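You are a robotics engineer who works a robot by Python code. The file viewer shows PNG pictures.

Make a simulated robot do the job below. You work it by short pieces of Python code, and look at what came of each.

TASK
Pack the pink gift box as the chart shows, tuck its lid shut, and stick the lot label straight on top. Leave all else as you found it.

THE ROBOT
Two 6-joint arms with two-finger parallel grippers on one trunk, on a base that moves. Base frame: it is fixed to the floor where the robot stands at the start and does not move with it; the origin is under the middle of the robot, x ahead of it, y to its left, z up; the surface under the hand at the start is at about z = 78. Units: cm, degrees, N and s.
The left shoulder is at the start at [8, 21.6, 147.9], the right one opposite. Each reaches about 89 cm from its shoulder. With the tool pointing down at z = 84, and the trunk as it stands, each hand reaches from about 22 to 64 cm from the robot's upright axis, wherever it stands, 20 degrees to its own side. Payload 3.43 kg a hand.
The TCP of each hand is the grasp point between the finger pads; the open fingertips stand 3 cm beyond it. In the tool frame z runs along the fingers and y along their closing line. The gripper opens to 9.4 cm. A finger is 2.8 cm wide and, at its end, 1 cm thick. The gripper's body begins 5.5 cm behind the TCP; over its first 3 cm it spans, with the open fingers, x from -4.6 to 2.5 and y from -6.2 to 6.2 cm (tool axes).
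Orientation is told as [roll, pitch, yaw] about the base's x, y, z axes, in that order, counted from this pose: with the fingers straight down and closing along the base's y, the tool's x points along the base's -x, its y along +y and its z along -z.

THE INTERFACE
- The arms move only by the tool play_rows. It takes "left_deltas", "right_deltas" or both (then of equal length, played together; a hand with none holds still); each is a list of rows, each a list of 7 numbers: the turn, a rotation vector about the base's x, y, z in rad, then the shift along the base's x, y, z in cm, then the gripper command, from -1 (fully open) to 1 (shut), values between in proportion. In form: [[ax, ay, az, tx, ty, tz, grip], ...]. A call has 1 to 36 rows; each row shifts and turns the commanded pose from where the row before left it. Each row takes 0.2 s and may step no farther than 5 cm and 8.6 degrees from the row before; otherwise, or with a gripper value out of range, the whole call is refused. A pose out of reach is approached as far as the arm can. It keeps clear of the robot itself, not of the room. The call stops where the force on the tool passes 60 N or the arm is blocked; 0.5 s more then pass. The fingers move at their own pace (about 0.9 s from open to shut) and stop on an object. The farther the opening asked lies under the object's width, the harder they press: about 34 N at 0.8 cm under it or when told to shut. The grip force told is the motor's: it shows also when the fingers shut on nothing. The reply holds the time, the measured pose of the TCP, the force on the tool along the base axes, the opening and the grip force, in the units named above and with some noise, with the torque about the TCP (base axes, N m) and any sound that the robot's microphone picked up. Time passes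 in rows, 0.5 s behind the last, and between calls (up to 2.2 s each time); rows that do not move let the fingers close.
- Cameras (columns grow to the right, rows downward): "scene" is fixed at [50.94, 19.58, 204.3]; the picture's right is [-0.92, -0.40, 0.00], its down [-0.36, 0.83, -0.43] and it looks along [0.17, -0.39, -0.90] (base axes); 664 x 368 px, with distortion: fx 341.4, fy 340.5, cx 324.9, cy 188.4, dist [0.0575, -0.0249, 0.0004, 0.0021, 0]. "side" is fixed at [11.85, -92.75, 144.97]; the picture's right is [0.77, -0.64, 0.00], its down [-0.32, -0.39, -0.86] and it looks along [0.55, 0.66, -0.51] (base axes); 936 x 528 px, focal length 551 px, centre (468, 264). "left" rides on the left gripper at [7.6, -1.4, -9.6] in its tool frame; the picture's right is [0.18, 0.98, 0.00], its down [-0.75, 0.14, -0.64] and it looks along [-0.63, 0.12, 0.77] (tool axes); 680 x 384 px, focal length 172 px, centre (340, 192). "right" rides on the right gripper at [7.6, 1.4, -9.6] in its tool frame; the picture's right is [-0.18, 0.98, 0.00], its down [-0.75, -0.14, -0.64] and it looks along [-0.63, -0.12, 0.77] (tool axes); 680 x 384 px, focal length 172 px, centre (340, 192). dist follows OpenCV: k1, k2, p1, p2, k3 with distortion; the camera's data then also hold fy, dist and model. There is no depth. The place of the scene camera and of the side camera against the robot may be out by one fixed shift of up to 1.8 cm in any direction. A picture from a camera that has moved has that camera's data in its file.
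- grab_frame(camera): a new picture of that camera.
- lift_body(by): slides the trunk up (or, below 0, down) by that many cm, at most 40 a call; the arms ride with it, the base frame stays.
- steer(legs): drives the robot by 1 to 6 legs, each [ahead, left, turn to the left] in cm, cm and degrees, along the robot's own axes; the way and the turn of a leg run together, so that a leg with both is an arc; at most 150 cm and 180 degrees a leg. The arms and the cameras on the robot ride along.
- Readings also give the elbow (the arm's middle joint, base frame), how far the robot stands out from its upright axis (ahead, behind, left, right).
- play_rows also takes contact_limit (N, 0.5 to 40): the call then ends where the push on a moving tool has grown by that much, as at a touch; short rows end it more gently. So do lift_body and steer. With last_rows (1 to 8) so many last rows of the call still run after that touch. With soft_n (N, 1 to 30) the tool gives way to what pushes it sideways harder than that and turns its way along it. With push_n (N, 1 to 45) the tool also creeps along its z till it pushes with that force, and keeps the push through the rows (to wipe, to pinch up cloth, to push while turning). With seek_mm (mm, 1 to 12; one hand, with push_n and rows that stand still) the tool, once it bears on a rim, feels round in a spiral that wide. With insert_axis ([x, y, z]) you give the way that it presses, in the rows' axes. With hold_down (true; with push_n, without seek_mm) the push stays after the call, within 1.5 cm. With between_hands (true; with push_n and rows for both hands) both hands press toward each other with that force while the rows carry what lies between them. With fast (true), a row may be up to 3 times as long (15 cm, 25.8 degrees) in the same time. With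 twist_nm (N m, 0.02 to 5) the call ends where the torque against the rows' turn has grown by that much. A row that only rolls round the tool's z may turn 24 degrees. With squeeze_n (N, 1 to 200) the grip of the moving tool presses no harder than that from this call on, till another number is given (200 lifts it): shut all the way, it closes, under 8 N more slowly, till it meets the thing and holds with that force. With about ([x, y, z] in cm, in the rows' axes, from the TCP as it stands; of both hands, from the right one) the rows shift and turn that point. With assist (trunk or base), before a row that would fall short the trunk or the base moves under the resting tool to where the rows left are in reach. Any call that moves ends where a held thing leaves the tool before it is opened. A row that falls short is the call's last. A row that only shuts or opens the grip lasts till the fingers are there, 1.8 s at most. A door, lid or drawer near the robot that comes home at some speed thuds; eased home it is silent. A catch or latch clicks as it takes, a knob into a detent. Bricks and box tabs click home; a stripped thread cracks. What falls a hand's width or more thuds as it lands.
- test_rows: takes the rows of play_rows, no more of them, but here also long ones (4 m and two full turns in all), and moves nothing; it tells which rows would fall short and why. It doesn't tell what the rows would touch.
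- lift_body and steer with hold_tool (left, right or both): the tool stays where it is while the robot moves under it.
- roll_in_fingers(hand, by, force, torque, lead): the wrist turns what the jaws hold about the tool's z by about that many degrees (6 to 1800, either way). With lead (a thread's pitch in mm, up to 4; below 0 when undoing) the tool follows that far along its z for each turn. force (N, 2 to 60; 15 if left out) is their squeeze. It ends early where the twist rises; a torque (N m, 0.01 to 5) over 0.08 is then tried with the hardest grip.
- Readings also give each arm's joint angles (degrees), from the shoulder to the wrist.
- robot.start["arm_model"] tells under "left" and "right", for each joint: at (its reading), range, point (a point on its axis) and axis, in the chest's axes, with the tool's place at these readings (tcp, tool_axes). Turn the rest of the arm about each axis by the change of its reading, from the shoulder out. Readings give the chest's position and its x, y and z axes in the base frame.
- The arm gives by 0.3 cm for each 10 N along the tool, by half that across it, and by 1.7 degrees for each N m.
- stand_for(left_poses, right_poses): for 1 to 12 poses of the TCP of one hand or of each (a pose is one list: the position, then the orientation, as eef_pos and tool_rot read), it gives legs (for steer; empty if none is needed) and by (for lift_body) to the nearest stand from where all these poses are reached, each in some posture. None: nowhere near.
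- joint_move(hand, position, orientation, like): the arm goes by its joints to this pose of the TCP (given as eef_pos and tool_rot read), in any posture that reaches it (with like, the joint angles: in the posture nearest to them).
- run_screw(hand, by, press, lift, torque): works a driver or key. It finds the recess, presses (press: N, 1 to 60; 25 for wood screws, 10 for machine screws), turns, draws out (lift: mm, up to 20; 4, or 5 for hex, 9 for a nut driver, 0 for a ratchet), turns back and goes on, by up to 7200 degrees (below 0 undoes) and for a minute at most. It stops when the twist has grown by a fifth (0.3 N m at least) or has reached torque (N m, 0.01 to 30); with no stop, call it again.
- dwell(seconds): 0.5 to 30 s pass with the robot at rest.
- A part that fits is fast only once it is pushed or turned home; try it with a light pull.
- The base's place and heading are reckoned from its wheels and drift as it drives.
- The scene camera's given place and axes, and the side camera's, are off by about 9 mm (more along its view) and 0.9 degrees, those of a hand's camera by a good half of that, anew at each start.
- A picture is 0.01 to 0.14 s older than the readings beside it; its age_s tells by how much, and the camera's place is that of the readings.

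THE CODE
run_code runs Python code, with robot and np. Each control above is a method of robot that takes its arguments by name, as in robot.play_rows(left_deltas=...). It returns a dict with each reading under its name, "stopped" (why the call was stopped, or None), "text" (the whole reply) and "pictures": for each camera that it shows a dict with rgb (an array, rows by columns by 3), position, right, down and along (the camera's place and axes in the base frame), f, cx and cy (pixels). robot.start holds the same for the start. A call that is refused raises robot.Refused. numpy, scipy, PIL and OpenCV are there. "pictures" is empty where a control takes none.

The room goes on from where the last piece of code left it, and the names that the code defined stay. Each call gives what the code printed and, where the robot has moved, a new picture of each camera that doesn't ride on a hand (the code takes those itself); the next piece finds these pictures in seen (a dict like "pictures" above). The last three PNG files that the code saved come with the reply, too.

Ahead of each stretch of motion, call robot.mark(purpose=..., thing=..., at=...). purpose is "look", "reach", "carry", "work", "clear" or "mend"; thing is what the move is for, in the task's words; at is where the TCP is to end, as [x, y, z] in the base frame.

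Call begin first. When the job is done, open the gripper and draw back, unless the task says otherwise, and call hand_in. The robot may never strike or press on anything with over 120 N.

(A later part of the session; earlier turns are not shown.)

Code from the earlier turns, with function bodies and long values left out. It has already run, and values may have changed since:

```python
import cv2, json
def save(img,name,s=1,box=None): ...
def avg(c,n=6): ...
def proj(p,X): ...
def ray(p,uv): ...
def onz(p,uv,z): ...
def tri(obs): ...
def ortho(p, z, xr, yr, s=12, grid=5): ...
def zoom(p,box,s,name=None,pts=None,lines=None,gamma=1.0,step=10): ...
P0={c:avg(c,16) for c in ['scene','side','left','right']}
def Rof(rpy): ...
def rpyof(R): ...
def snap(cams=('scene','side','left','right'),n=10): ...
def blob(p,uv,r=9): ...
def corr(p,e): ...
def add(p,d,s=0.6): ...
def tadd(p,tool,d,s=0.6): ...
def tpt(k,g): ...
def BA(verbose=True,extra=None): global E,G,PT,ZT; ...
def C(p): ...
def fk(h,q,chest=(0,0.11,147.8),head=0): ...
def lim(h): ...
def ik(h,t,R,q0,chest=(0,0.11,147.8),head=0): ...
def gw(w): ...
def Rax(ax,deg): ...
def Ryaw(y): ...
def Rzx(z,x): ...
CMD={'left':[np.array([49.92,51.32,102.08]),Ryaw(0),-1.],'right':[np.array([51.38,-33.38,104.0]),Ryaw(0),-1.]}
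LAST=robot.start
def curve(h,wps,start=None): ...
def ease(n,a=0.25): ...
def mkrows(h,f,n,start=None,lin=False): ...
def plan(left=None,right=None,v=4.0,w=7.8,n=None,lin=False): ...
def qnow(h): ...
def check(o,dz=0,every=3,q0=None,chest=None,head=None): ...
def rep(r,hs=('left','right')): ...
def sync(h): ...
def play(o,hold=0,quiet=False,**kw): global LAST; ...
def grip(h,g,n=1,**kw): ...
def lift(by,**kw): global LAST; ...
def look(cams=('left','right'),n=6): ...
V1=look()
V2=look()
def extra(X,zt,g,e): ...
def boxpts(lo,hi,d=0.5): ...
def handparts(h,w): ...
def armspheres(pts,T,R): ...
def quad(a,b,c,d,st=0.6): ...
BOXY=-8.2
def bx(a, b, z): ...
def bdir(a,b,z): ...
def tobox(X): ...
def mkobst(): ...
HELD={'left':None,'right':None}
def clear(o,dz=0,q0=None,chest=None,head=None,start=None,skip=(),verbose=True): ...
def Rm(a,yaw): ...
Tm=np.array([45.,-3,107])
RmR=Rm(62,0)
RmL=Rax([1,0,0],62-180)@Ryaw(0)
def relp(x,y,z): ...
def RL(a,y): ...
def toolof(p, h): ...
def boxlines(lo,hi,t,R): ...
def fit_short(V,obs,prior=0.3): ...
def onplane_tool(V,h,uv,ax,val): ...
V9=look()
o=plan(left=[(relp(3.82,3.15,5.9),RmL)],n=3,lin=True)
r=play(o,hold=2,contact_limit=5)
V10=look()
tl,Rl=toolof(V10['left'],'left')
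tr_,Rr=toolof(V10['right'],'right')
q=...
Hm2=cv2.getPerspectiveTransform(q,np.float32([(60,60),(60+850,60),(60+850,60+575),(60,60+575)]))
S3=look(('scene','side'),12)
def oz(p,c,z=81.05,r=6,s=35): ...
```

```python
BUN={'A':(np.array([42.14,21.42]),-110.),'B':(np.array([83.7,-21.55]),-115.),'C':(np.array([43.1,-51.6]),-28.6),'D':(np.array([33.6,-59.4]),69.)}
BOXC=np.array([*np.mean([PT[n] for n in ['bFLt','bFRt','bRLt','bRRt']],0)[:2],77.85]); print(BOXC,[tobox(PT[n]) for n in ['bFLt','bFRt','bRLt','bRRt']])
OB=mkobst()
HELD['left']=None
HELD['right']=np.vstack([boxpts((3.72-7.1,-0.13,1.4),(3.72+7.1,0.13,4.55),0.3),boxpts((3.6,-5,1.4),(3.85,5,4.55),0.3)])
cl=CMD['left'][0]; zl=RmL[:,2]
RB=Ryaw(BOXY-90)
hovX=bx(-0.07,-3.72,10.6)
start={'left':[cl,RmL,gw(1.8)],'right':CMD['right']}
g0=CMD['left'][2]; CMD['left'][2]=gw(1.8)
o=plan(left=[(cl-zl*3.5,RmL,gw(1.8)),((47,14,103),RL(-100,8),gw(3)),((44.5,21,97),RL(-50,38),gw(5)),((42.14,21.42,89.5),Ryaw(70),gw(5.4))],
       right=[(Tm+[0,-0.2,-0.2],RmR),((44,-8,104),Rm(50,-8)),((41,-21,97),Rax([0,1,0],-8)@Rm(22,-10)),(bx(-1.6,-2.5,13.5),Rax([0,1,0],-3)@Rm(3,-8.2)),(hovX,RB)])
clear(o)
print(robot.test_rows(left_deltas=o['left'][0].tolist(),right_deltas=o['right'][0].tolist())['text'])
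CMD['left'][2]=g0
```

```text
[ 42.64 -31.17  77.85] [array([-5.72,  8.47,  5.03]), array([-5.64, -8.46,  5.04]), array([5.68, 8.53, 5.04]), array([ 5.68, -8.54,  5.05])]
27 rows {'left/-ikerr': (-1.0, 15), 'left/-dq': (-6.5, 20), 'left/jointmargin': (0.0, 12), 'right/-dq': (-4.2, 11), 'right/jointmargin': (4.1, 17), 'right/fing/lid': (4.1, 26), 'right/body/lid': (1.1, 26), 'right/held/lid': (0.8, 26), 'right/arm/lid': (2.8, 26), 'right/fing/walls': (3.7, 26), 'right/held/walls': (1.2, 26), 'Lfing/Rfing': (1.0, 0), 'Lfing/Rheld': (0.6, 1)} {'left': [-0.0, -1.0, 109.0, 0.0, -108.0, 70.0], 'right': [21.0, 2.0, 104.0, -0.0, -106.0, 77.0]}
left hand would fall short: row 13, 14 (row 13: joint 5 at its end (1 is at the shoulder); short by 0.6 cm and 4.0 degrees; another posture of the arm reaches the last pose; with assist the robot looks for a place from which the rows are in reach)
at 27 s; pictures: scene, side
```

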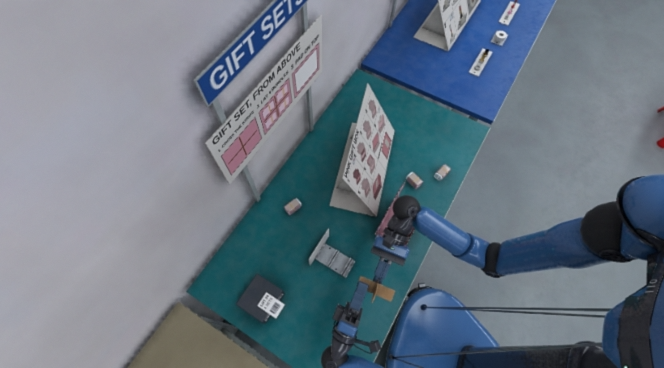

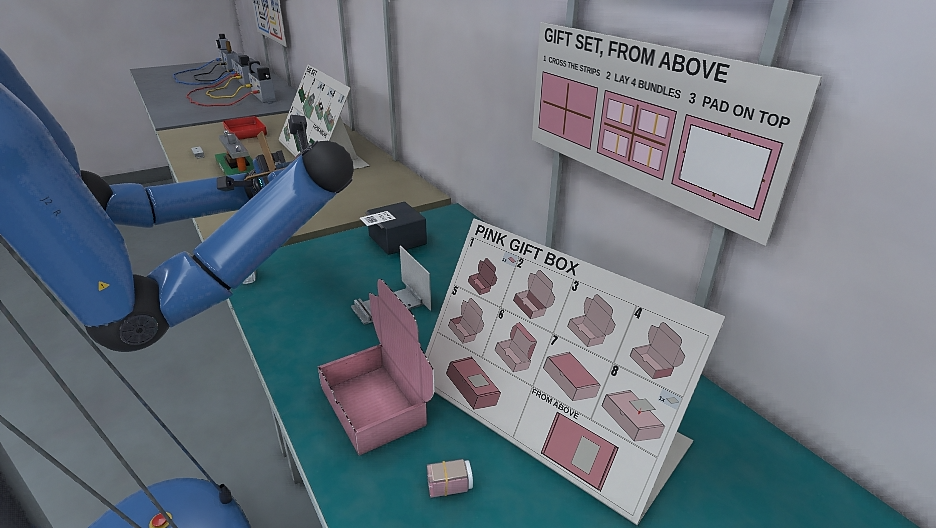

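```python
def Ty(b): return Rax([0,1,0],b)
def Tx(b): return Rax([1,0,0],b)
def pad_(h,rp,before=0,after=0):
    rows,poses=rp; s=CMD[h]
    z=lambda g,n:np.array([[0]*6+[g]]*n,float).reshape(n,7)
    return np.vstack([z(s[2],before),rows,z(rows[-1,6],after)]),[tuple(s)]*before+list(poses)+[poses[-1]]*after
def both(left=None,right=None,dl=0,dr=0,**kw):
    l=plan(left=left,**kw)['left']; r=plan(right=right,**kw)['right']
    N=max(len(l[0])+dl,len(r[0])+dr)
    l=plan(left=left,n=N-dl)['left']; r=plan(right=right,n=N-dr)['right']
    return {'left':pad_('left',l,dl),'right':pad_('right',r,dr)}
ch=np.array(LAST['chest position'])
for b in (8,12,15):
    R=RB@Ty(-b); tip=bx(-2.3,3.7,3.4); q,e=ik('left',tip-R[:,2]*3,R,np.array([-55,45,30,0,-70,-40]),ch); print(b,q.round(0),round(e,2))
TILTA=13
RA=Ryaw(70)@Ty(-TILTA); tipA=np.array([*BUN['A'][0],79.95]); gA=tipA-RA[:,2]*3; print(gA)
CMD['left'][2]=gw(1.8)
o=both(left=[(cl-zl*3.5,RmL,gw(1.8)),((47.5,12,103),Rax([0,0,1],8)@RL(-98,5),gw(2.5)),((45,16.5,96),Rax([0,0,1],25)@RL(-45,18),gw(4.5)),(gA+[0,0,6],RA,gw(5.4))],
       right=[((44,-8,104),Rm(50,-8)),((41,-21,97),Rax([0,1,0],-8)@Rm(22,-10)),(bx(-1.6,-2.5,13.5),Rax([0,1,0],-3)@Rm(3,-8.2)),(hovX,RB)],dr=6)
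clear(o)
print(robot.test_rows(left_deltas=o['left'][0].tolist(),right_deltas=o['right'][0].tolist())['text'])
CMD['left'][2]=g0
```

```text
8 [-54.  40.  38.   6. -72. -46.] 0.0
12 [-53.  37.  44.   9. -72. -48.] 0.0
15 [-52.  35.  47.  11. -71. -49.] 0.0
[41.91 20.79 82.87]
27 rows {'left/-dq': (-7.4, 19), 'right/-dq': (-5.1, 14), 'right/jointmargin': (4.1, 19), 'right/fing/lid': (4.1, 26), 'right/body/lid': (1.1, 26), 'right/held/lid': (0.8, 26), 'right/arm/lid': (2.8, 26), 'right/fing/walls': (3.7, 26), 'right/held/walls': (1.2, 26), 'Lfing/Rfing': (1.1, 0), 'Lfing/Rheld': (0.5, 0)} {'left': [-9.0, -4.0, 110.0, -13.0, -103.0, 76.0], 'right': [21.0, 2.0, 104.0, -0.0, -106.0, 77.0]}
every row is in reach
at 27 s; pictures: scene, side
```

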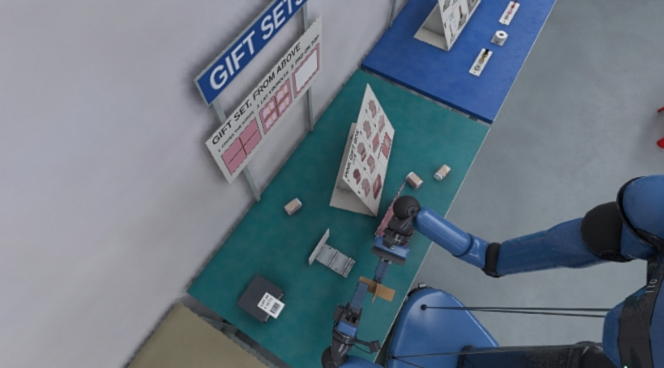

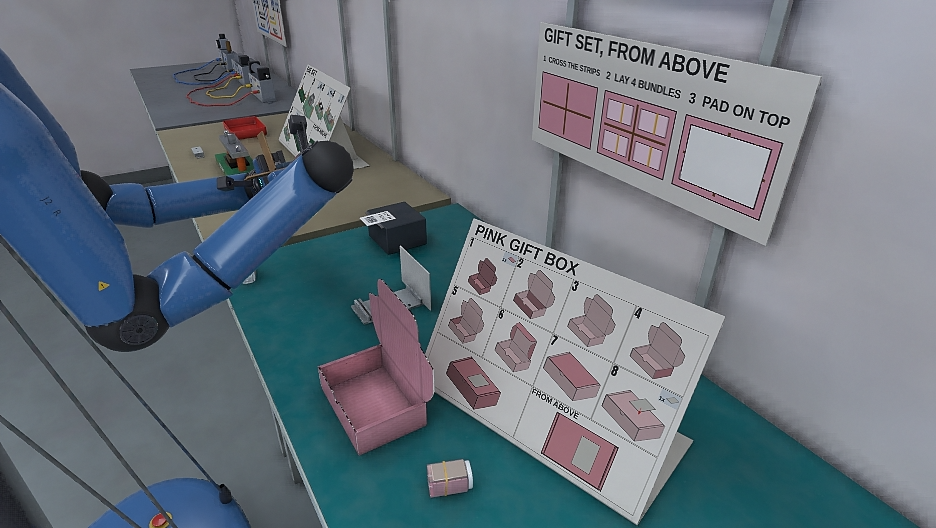

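```python
q,e=ik('left',bx(-2.3,3.7,6.4),RB,np.array([-55,45,30,0,-70,-40]),ch); print(q,e)
TILTA=0 if (e<0.05 and q[2]>18) else 8
RA=Ryaw(70)@Ty(-TILTA); gA=tipA-RA[:,2]*3
hovX=bx(-0.35,-3.72,10.6)
robot.mark(purpose='clear',thing='short strip',at=(cl-zl*3.5).tolist())
r=grip('left',gw(1.7),quiet=True)
o=both(left=[(cl-zl*3.5,RmL,gw(1.7)),((47.5,12,103),Rax([0,0,1],8)@RL(-98,5),gw(2.5)),((45,16.5,96),Rax([0,0,1],25)@RL(-45,18),gw(4.5)),(gA+[0,0,6],RA,gw(5.4))],
       right=[((44,-8,104),Rm(50,-8)),((41,-21,97),Rax([0,1,0],-8)@Rm(22,-10)),(bx(-1.6,-2.5,13.5),Rax([0,1,0],-3)@Rm(3,-8.2)),(hovX,RB)],dr=6)
clear(o)
robot.mark(purpose='carry',thing='crossed strips',at=hovX.tolist())
r=play(o)
V11=look(('left','right','side'))
save(V11['right']['rgb'],'a.png',2); save(V11['left']['rgb'],'b.png',2); zoom(V11['side'],(290,240,460,465),5,'c.png')
```

```text
[-55.94  53.13  12.48   0.02 -65.31 -42.27] 0.16391566711245759
27 rows {'left/-dq': (-7.0, 12), 'right/-dq': (-5.1, 14), 'right/jointmargin': (4.1, 19), 'right/fing/lid': (4.4, 26), 'right/body/lid': (1.4, 26), 'right/held/lid': (1.1, 26), 'right/arm/lid': (3.1, 26), 'right/fing/walls': (3.7, 26), 'right/held/walls': (1.1, 26), 'Lfing/Rfing': (1.1, 0), 'Lfing/Rheld': (0.5, 1)} {'left': [-6.0, -3.0, 110.0, -8.0, -104.0, 73.0], 'right': [21.0, 2.0, 104.0, -0.0, -106.0, 77.0]}
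t 33.4 stopped None chest [-0.03, -0.01, 140.05] base [0.06, 0.02, -0.0]
left [42.07, 20.9, 89.0] [0.1, -8.1, 70.1] dpos [ 0.07 -0.13  0.08] drot [0.13 0.06 0.11] F [0.5, 0.0, -0.2] T [-0.01, 0.0, 0.01] w 5.34 0.1 q [-5.7, -3.1, 0.0, 110.0, -8.1, -104.7, 73.6]
right [41.81, -35.0, 88.48] [0.2, -0.6, -98.1] dpos [ 0.05 -0.2   0.03] drot [-0.62 -0.11  0.1 ] F [0.2, -0.6, -0.9] T [-0.02, -0.02, 0.01] w 0.12 33.8 q [21.2, 1.5, 0.0, 104.6, -0.6, -105.6, 76.8]
["left joints allow a turn about the tool's z of: [240.0, -90.0]", "right joints allow a turn about the tool's z of: [90.0, -240.0]"]
at 33 s; pictures: scene, side, a.png, b.png, c.png
```

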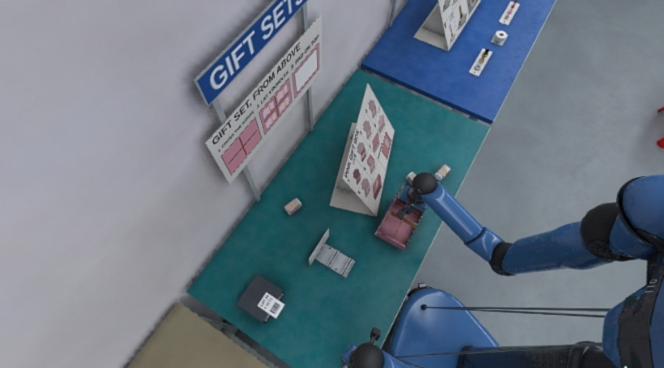

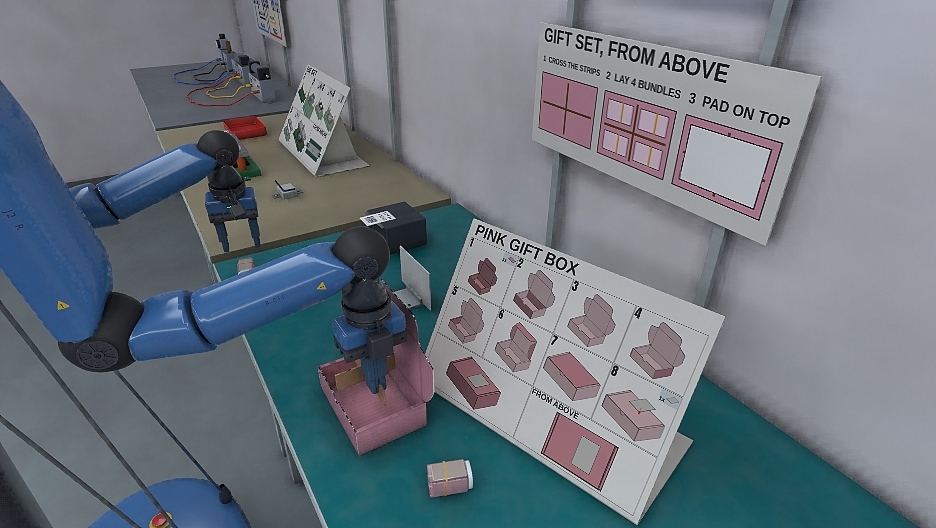

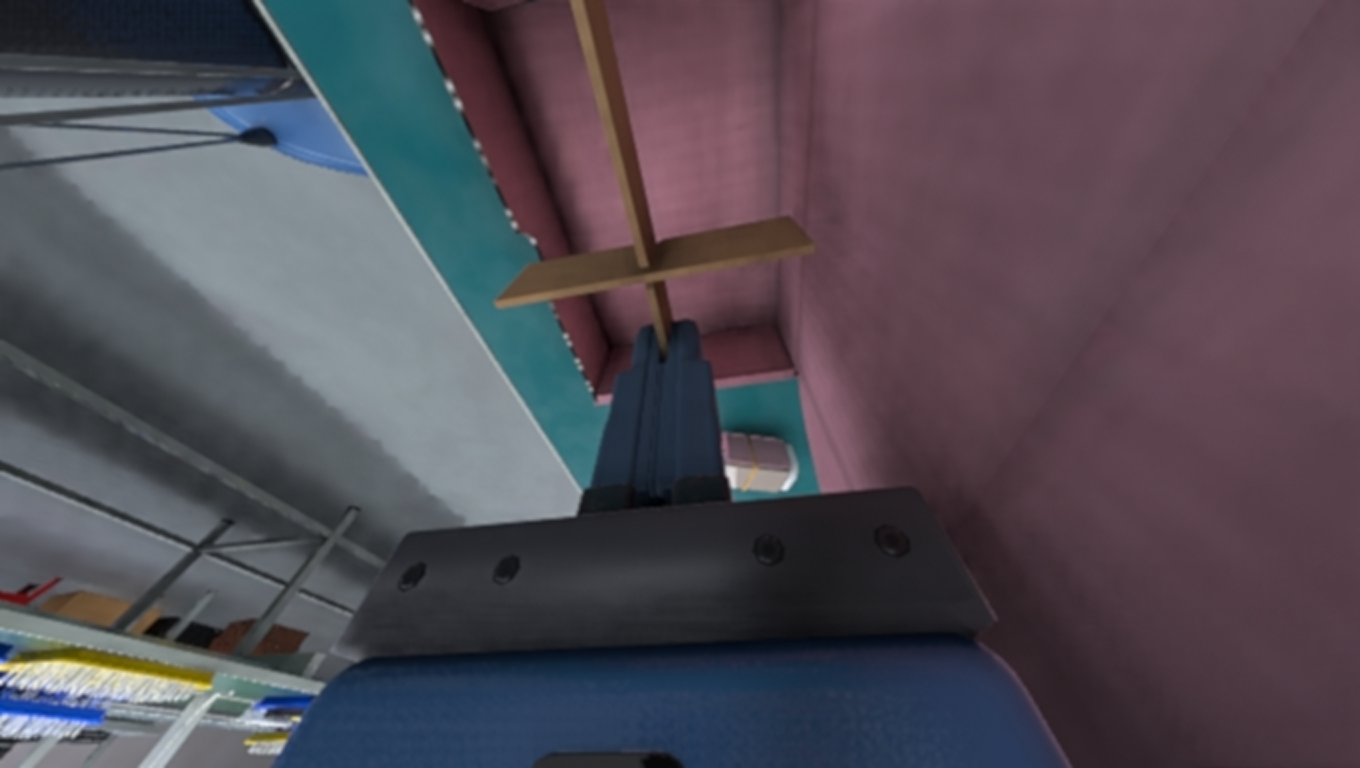

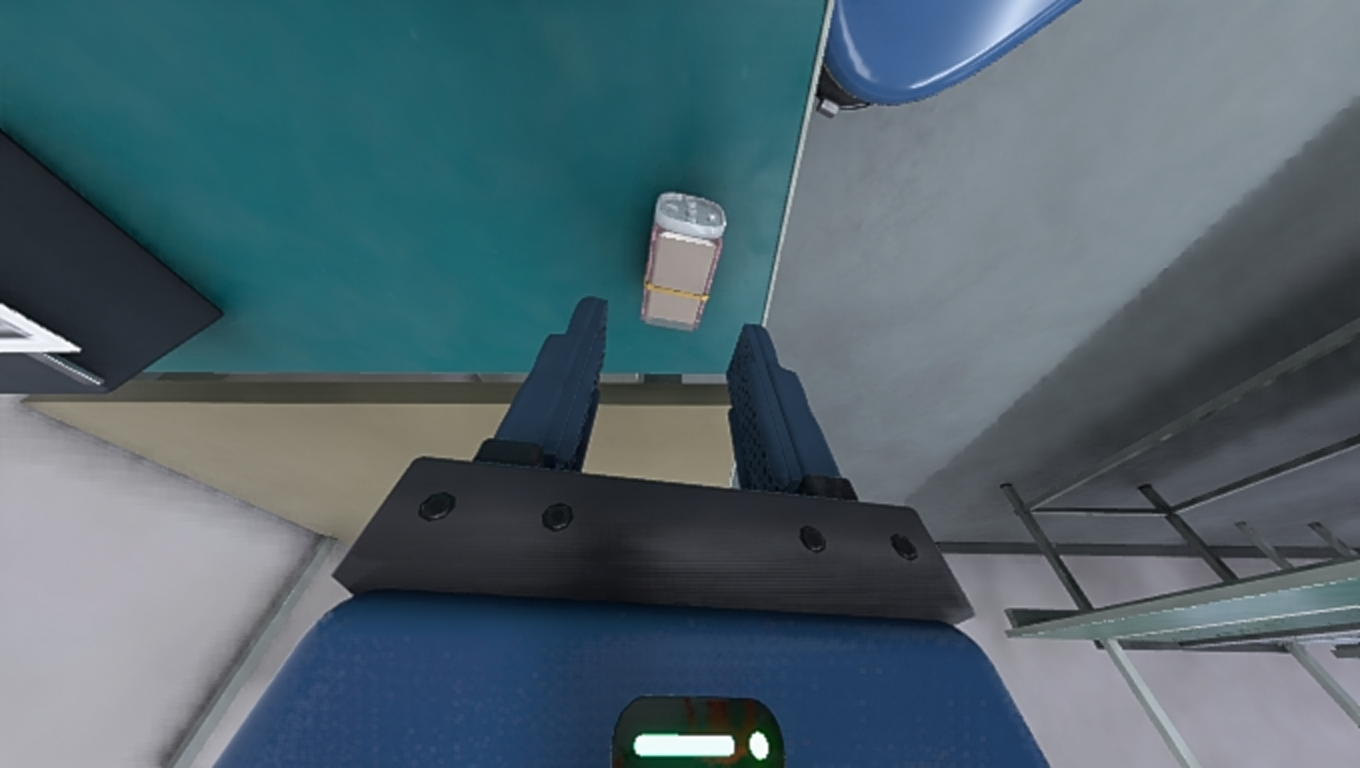

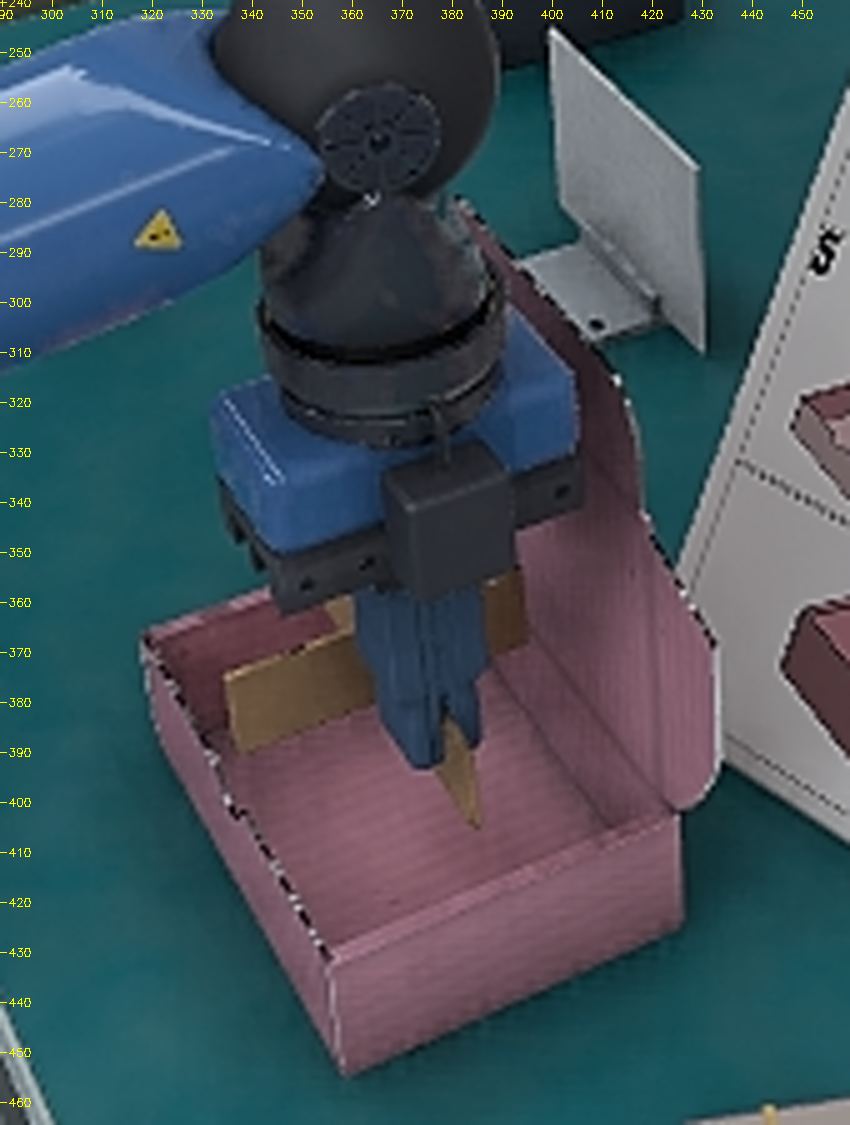

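```python
def boxmodel():
    L=[]
    for z,A,B in ((5.03,5.68,8.5),(5.03,5.55,7.75),(0.2,5.55,7.75)):
        c=[bx(-A,-B,z),bx(A,-B,z),bx(A,B,z),bx(-A,B,z)]; L+=[(c[i],c[(i+1)%4]) for i in range(4)]
    return L
def segs(L,n=12):
    return [(a+(b-a)*i/n,a+(b-a)*(i+1)/n) for a,b in L for i in range(n)]
zoom(C(V11['right']),(190,0,430,220),5,'a.png',gamma=0.6,lines=segs(boxmodel()))
zoom(C(V11['right']),(190,0,430,220),5,'b.png',gamma=0.6)
def bunmodel(c,ang,z0=77.85):
    R=Rax([0,0,1],ang); t=np.array([c[0],c[1],z0])
    return boxlines((-3.05,-1.6,0),(3.05,1.6,3.15),t,R)+[(t+R@[-0.62,-1.6,3.25],t+R@[-0.62,1.6,3.25])]
zoom(C(V11['left']),(300,80,390,180),10,'c.png',gamma=0.8,lines=bunmodel(*BUN['A']))
```

```text
at 33 s; pictures: a.png, b.png, c.png
```

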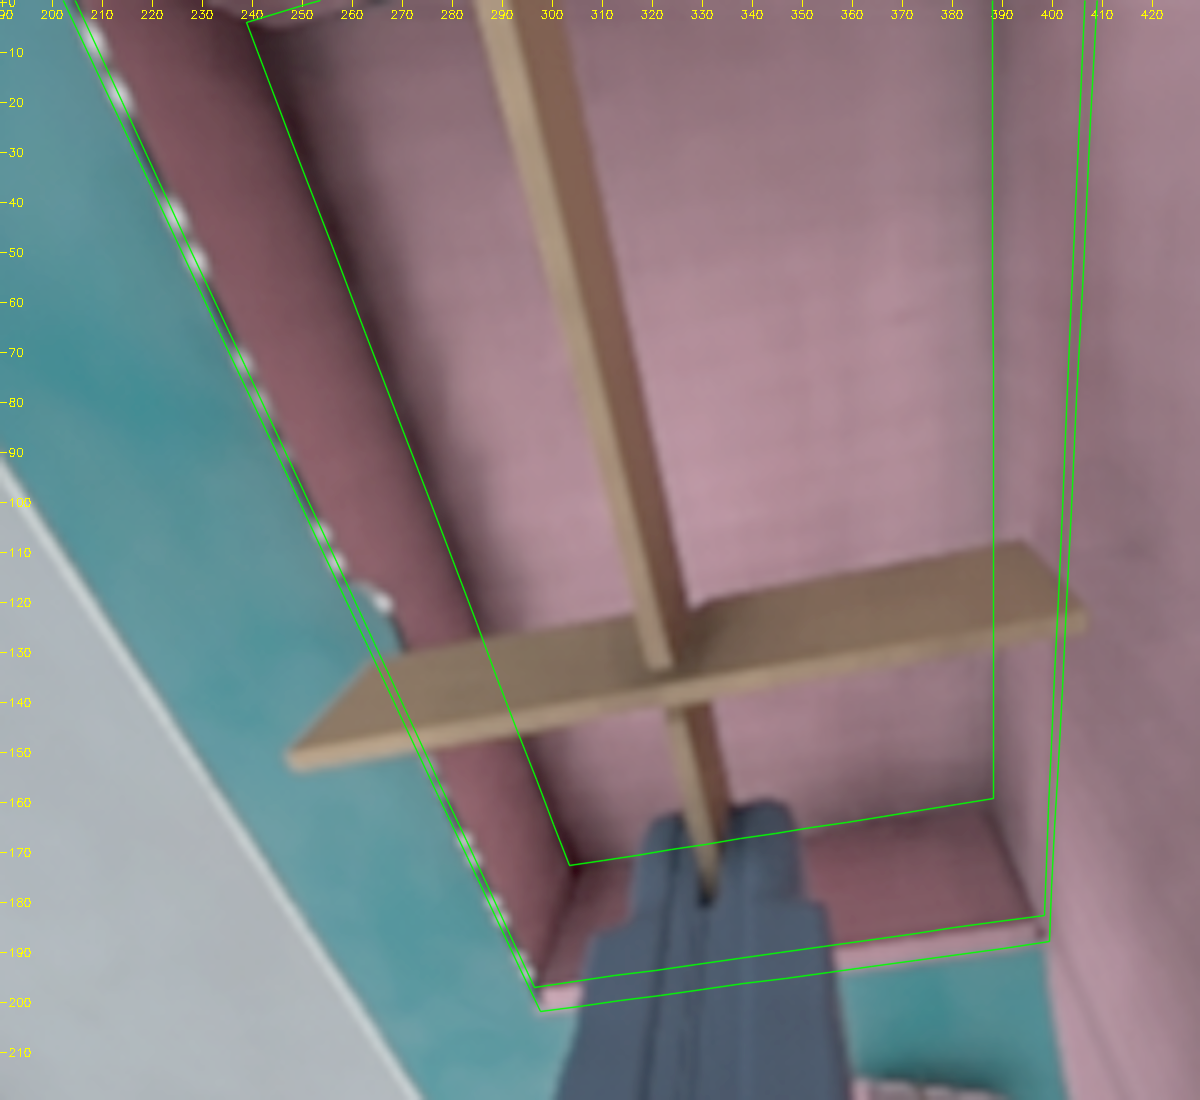

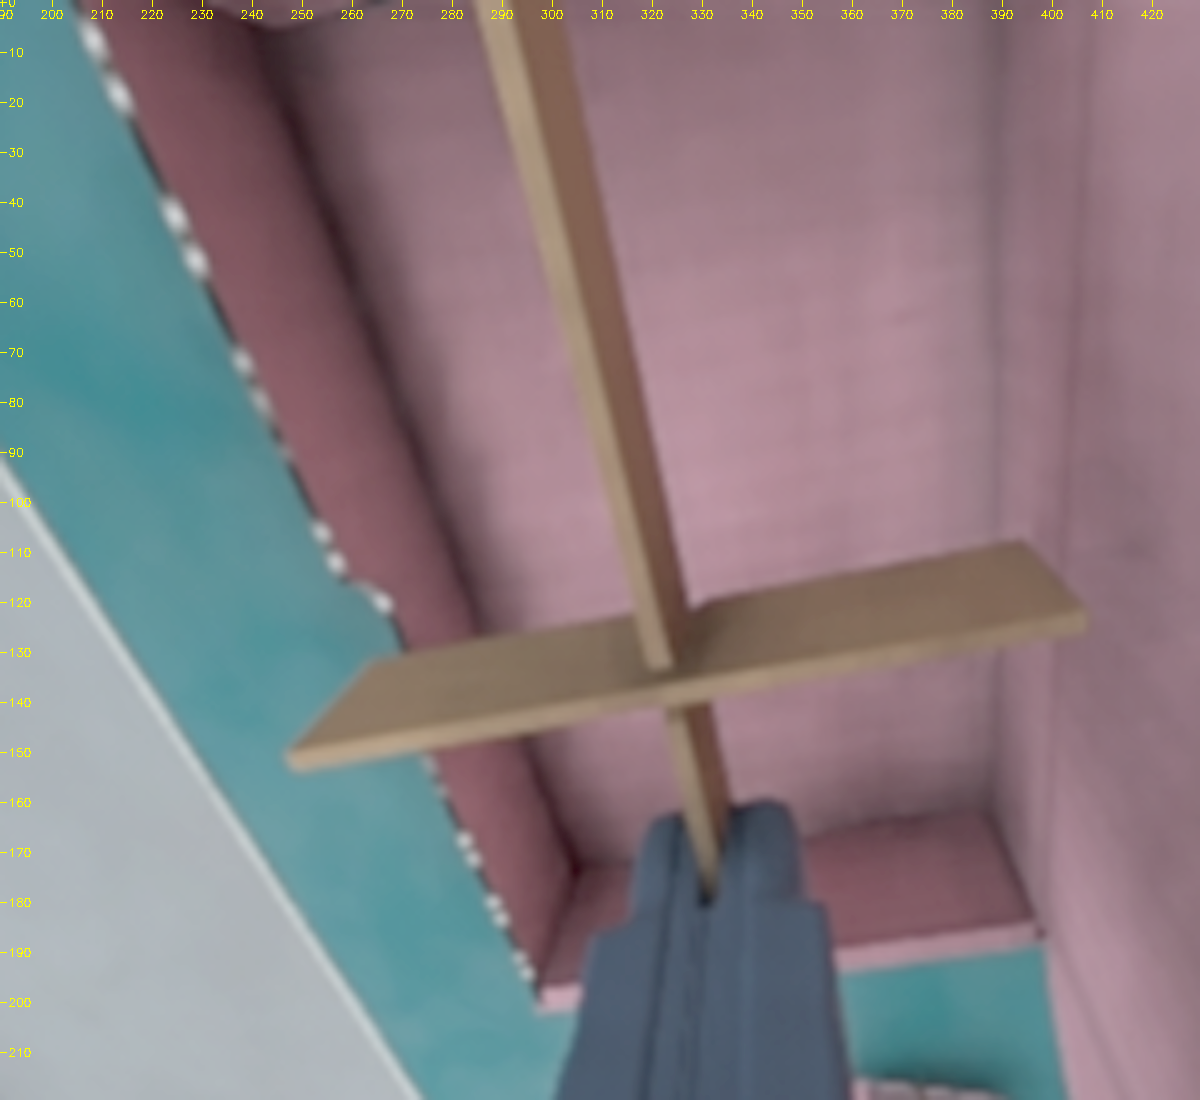

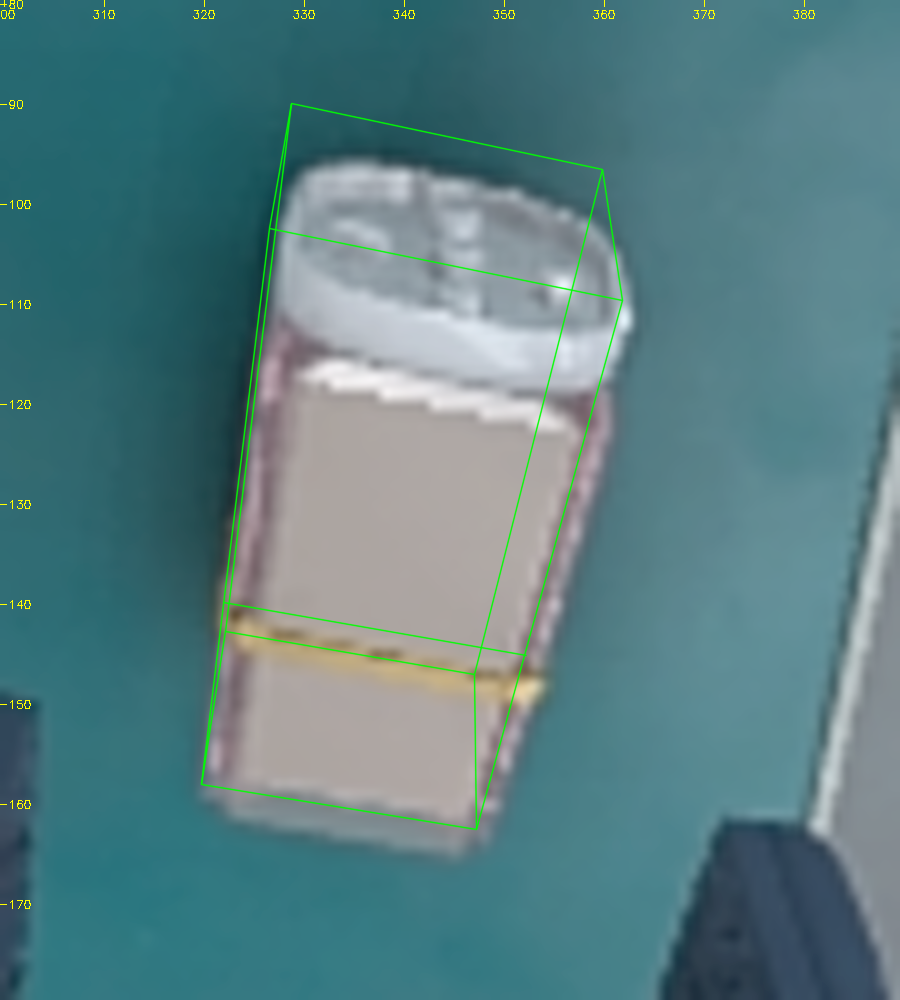

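```python
add(V2['left'],dict(Ab1=(225.3,28.2),Ab2=(258.3,45.3)),0.8); add(V11['left'],dict(Ab1=(353.2,148.7),Ab2=(322.8,142.7)),0.8)
add(V11['right'],dict(bFRt=(297.7,202.3),bRRt=(398.6,188.5)),0.8)
BA(False,extra); print(E,ZT,G,PT['Ab1'],PT['Ab2'],[tobox(PT[n]) for n in ['bFLt','bFRt','bRLt','bRRt']])
CMD['right'][0]=CMD['right'][0]+[0.03,-0.17,0.0]; CMD['right'][1]=Rax([1,0,0],-0.5)@CMD['right'][1]
tgt=bx(-0.03,-3.72,4.6)
robot.mark(purpose='carry',thing='crossed strips',at=tgt.tolist())
o=plan(right=[(bx(-0.03,-3.72,9.7),RB),(bx(-0.03,-3.72,6),RB),(tgt,RB)],v=0.8)
r=play(o,contact_limit=4)
V12=look(('right','side'))
zoom(C(V12['right']),(170,0,450,240),5,'a.png',gamma=0.6,lines=segs(boxmodel())); zoom(V12['side'],(290,280,460,465),6,'b.png')
```

```text
{'scene': array([-0.41,  0.06, -1.19, -0.16, -0.1 ,  0.35]), 'side': array([-0.34, -1.07, -0.14, -0.69,  0.43,  0.01]), 'left': array([ 0.34, -0.44,  0.48, -0.15,  0.33,  0.25]), 'right': array([ 0.48, -0.63,  0.65,  0.31, -0.18, -0.38])} 77.82862634650243 [ 2.19 -6.17  2.16  3.93  1.29] [40.94 22.61 81.44] [43.86 21.5  81.42] [array([-5.75,  8.45,  5.05]), array([-5.67, -8.52,  5.06]), array([5.66, 8.53, 5.05]), array([ 5.64, -8.55,  5.06])]
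t 36.9 stopped None chest [-0.06, -0.01, 140.05] base [0.06, 0.02, -0.0]
right [42.02, -34.7, 82.54] [0.0, 0.0, -98.1] dpos [-0.06  0.15  0.09] drot [0.  0.  0.1] F [-0.1, 0.1, 0.9] T [0.08, 0.0, -0.03] w 0.12 34.1 q [21.1, 1.3, 0.0, 93.9, 0.0, -95.2, 77.0]
["right joints allow a turn about the tool's z of: [90.0, -250.0]"]
at 37 s; pictures: scene, side, a.png, b.png
```

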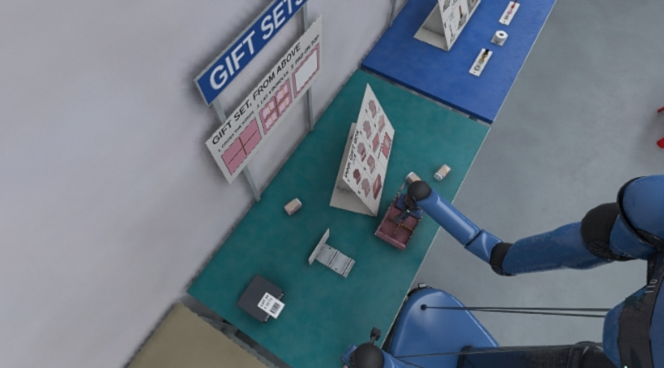

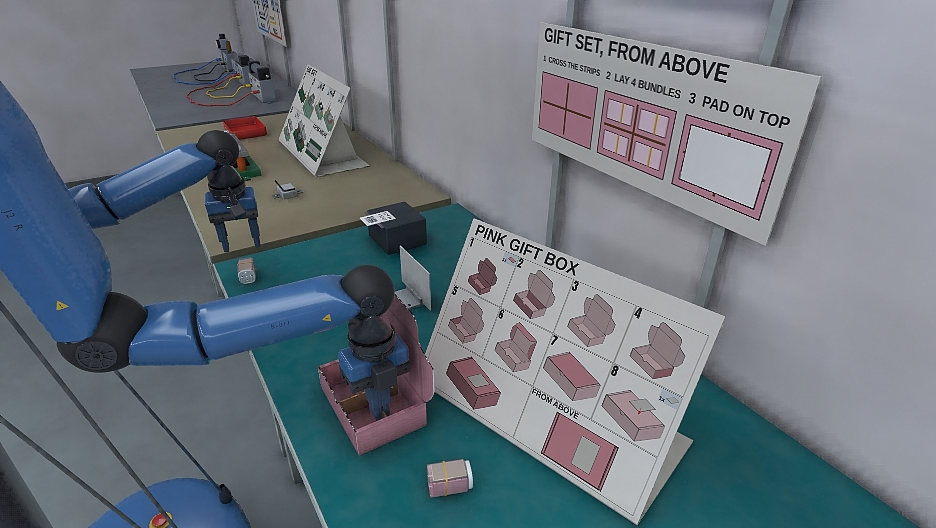

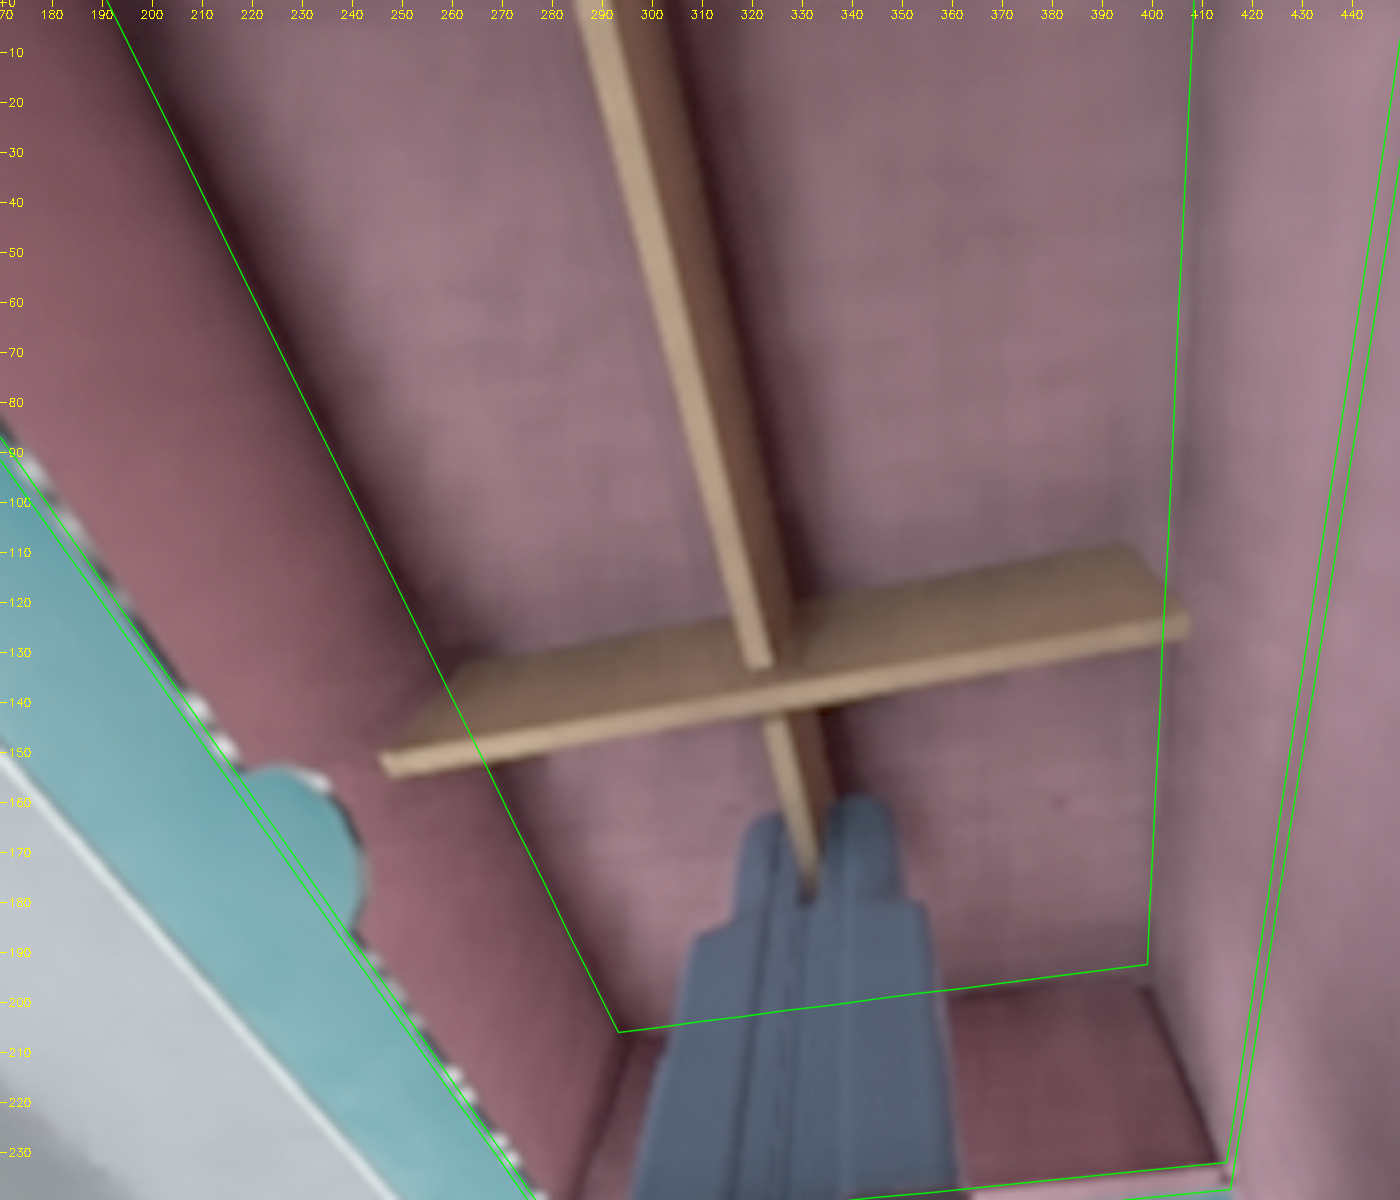

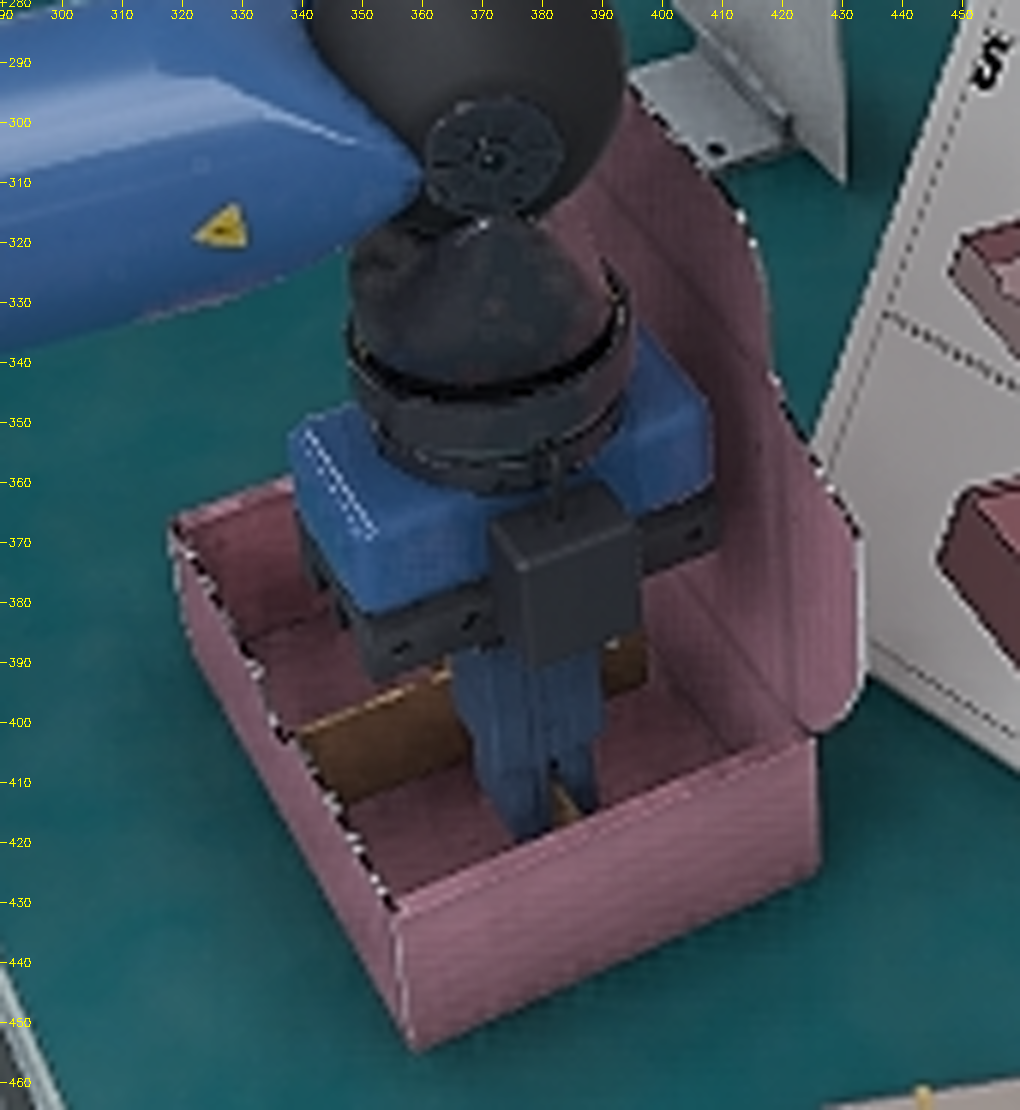

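```python
BUN['A']=(np.array([42.18,21.47]),-110.4)
RA=Ryaw(69.6)@Ty(-8); tipA=np.array([*BUN['A'][0],80.2]); gA=tipA-RA[:,2]*3
HELD['right']=None
RC=Ryaw(BUN['C'][1]); gC=np.array([*BUN['C'][0],83.1])
robot.mark(purpose='clear',thing='crossed strips',at=bx(-0.5,-3.72,9).tolist())
r=grip('right',gw(1.7),quiet=True)
o=both(right=[(bx(-0.2,-3.72,7.6),RB,gw(1.7)),(bx(-2.2,-7,10.5),Ryaw(-88),gw(2.5)),(bx(-1.5,-15,11),Ryaw(-55),gw(4.5)),(gC+[0,0,5],RC,gw(5.4))],
       left=[(gA,RA,gw(4.9))])
clear(o)
robot.mark(purpose='reach',thing='bundles',at=gC.tolist())
r=play(o)
V13=look()
zoom(C(V13['right']),(280,70,400,200),8,'a.png',gamma=0.8,lines=bunmodel(*BUN['C']))
zoom(C(V13['left']),(280,90,400,220),8,'b.png',gamma=0.8,lines=bunmodel(*BUN['A']))
save(V13['right']['rgb'],'c.png',2)
```

```text
14 rows {'left/-dq': (-0.9, 10), 'left/fing/table': (2.1, 13), 'right/-dq': (-11.1, 3), 'right/fing/lid': (3.3, 0), 'right/body/lid': (1.0, 0), 'right/arm/lid': (2.1, 0), 'right/fing/walls': (2.3, 2), 'right/fing/table': (2.4, 0)} {'left': [-5.0, -4.0, 100.0, -8.0, -94.0, 74.0], 'right': [40.0, 17.0, 83.0, -0.0, -100.0, -12.0]}
t 40.8 stopped None chest [-0.05, -0.01, 140.05] base [0.06, 0.02, -0.0]
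left [41.98, 21.0, 83.31] [0.1, -8.0, 69.6] dpos [-0.05 -0.08  0.14] drot [0.03 0.09 0.01] F [0.1, 0.2, 0.0] T [0.0, 0.01, 0.0] w 4.96 0.1 q [-5.6, -3.9, 0.0, 100.5, -7.8, -94.5, 74.5]
right [43.03, -51.38, 88.08] [0.1, 0.2, -28.7] dpos [-0.07  0.22 -0.02] drot [ 0.18  0.13 -0.1 ] F [0.6, -1.3, 0.1] T [0.01, 0.01, 0.01] w 5.34 0.0 q [40.5, 17.3, 0.0, 83.3, 0.0, -101.0, -11.8]
["left joints allow a turn about the tool's z of: [240.0, -90.0]", "right joints allow a turn about the tool's z of: [180.0, -160.0]"]
at 41 s; pictures: scene, side, a.png, b.png, c.png
```

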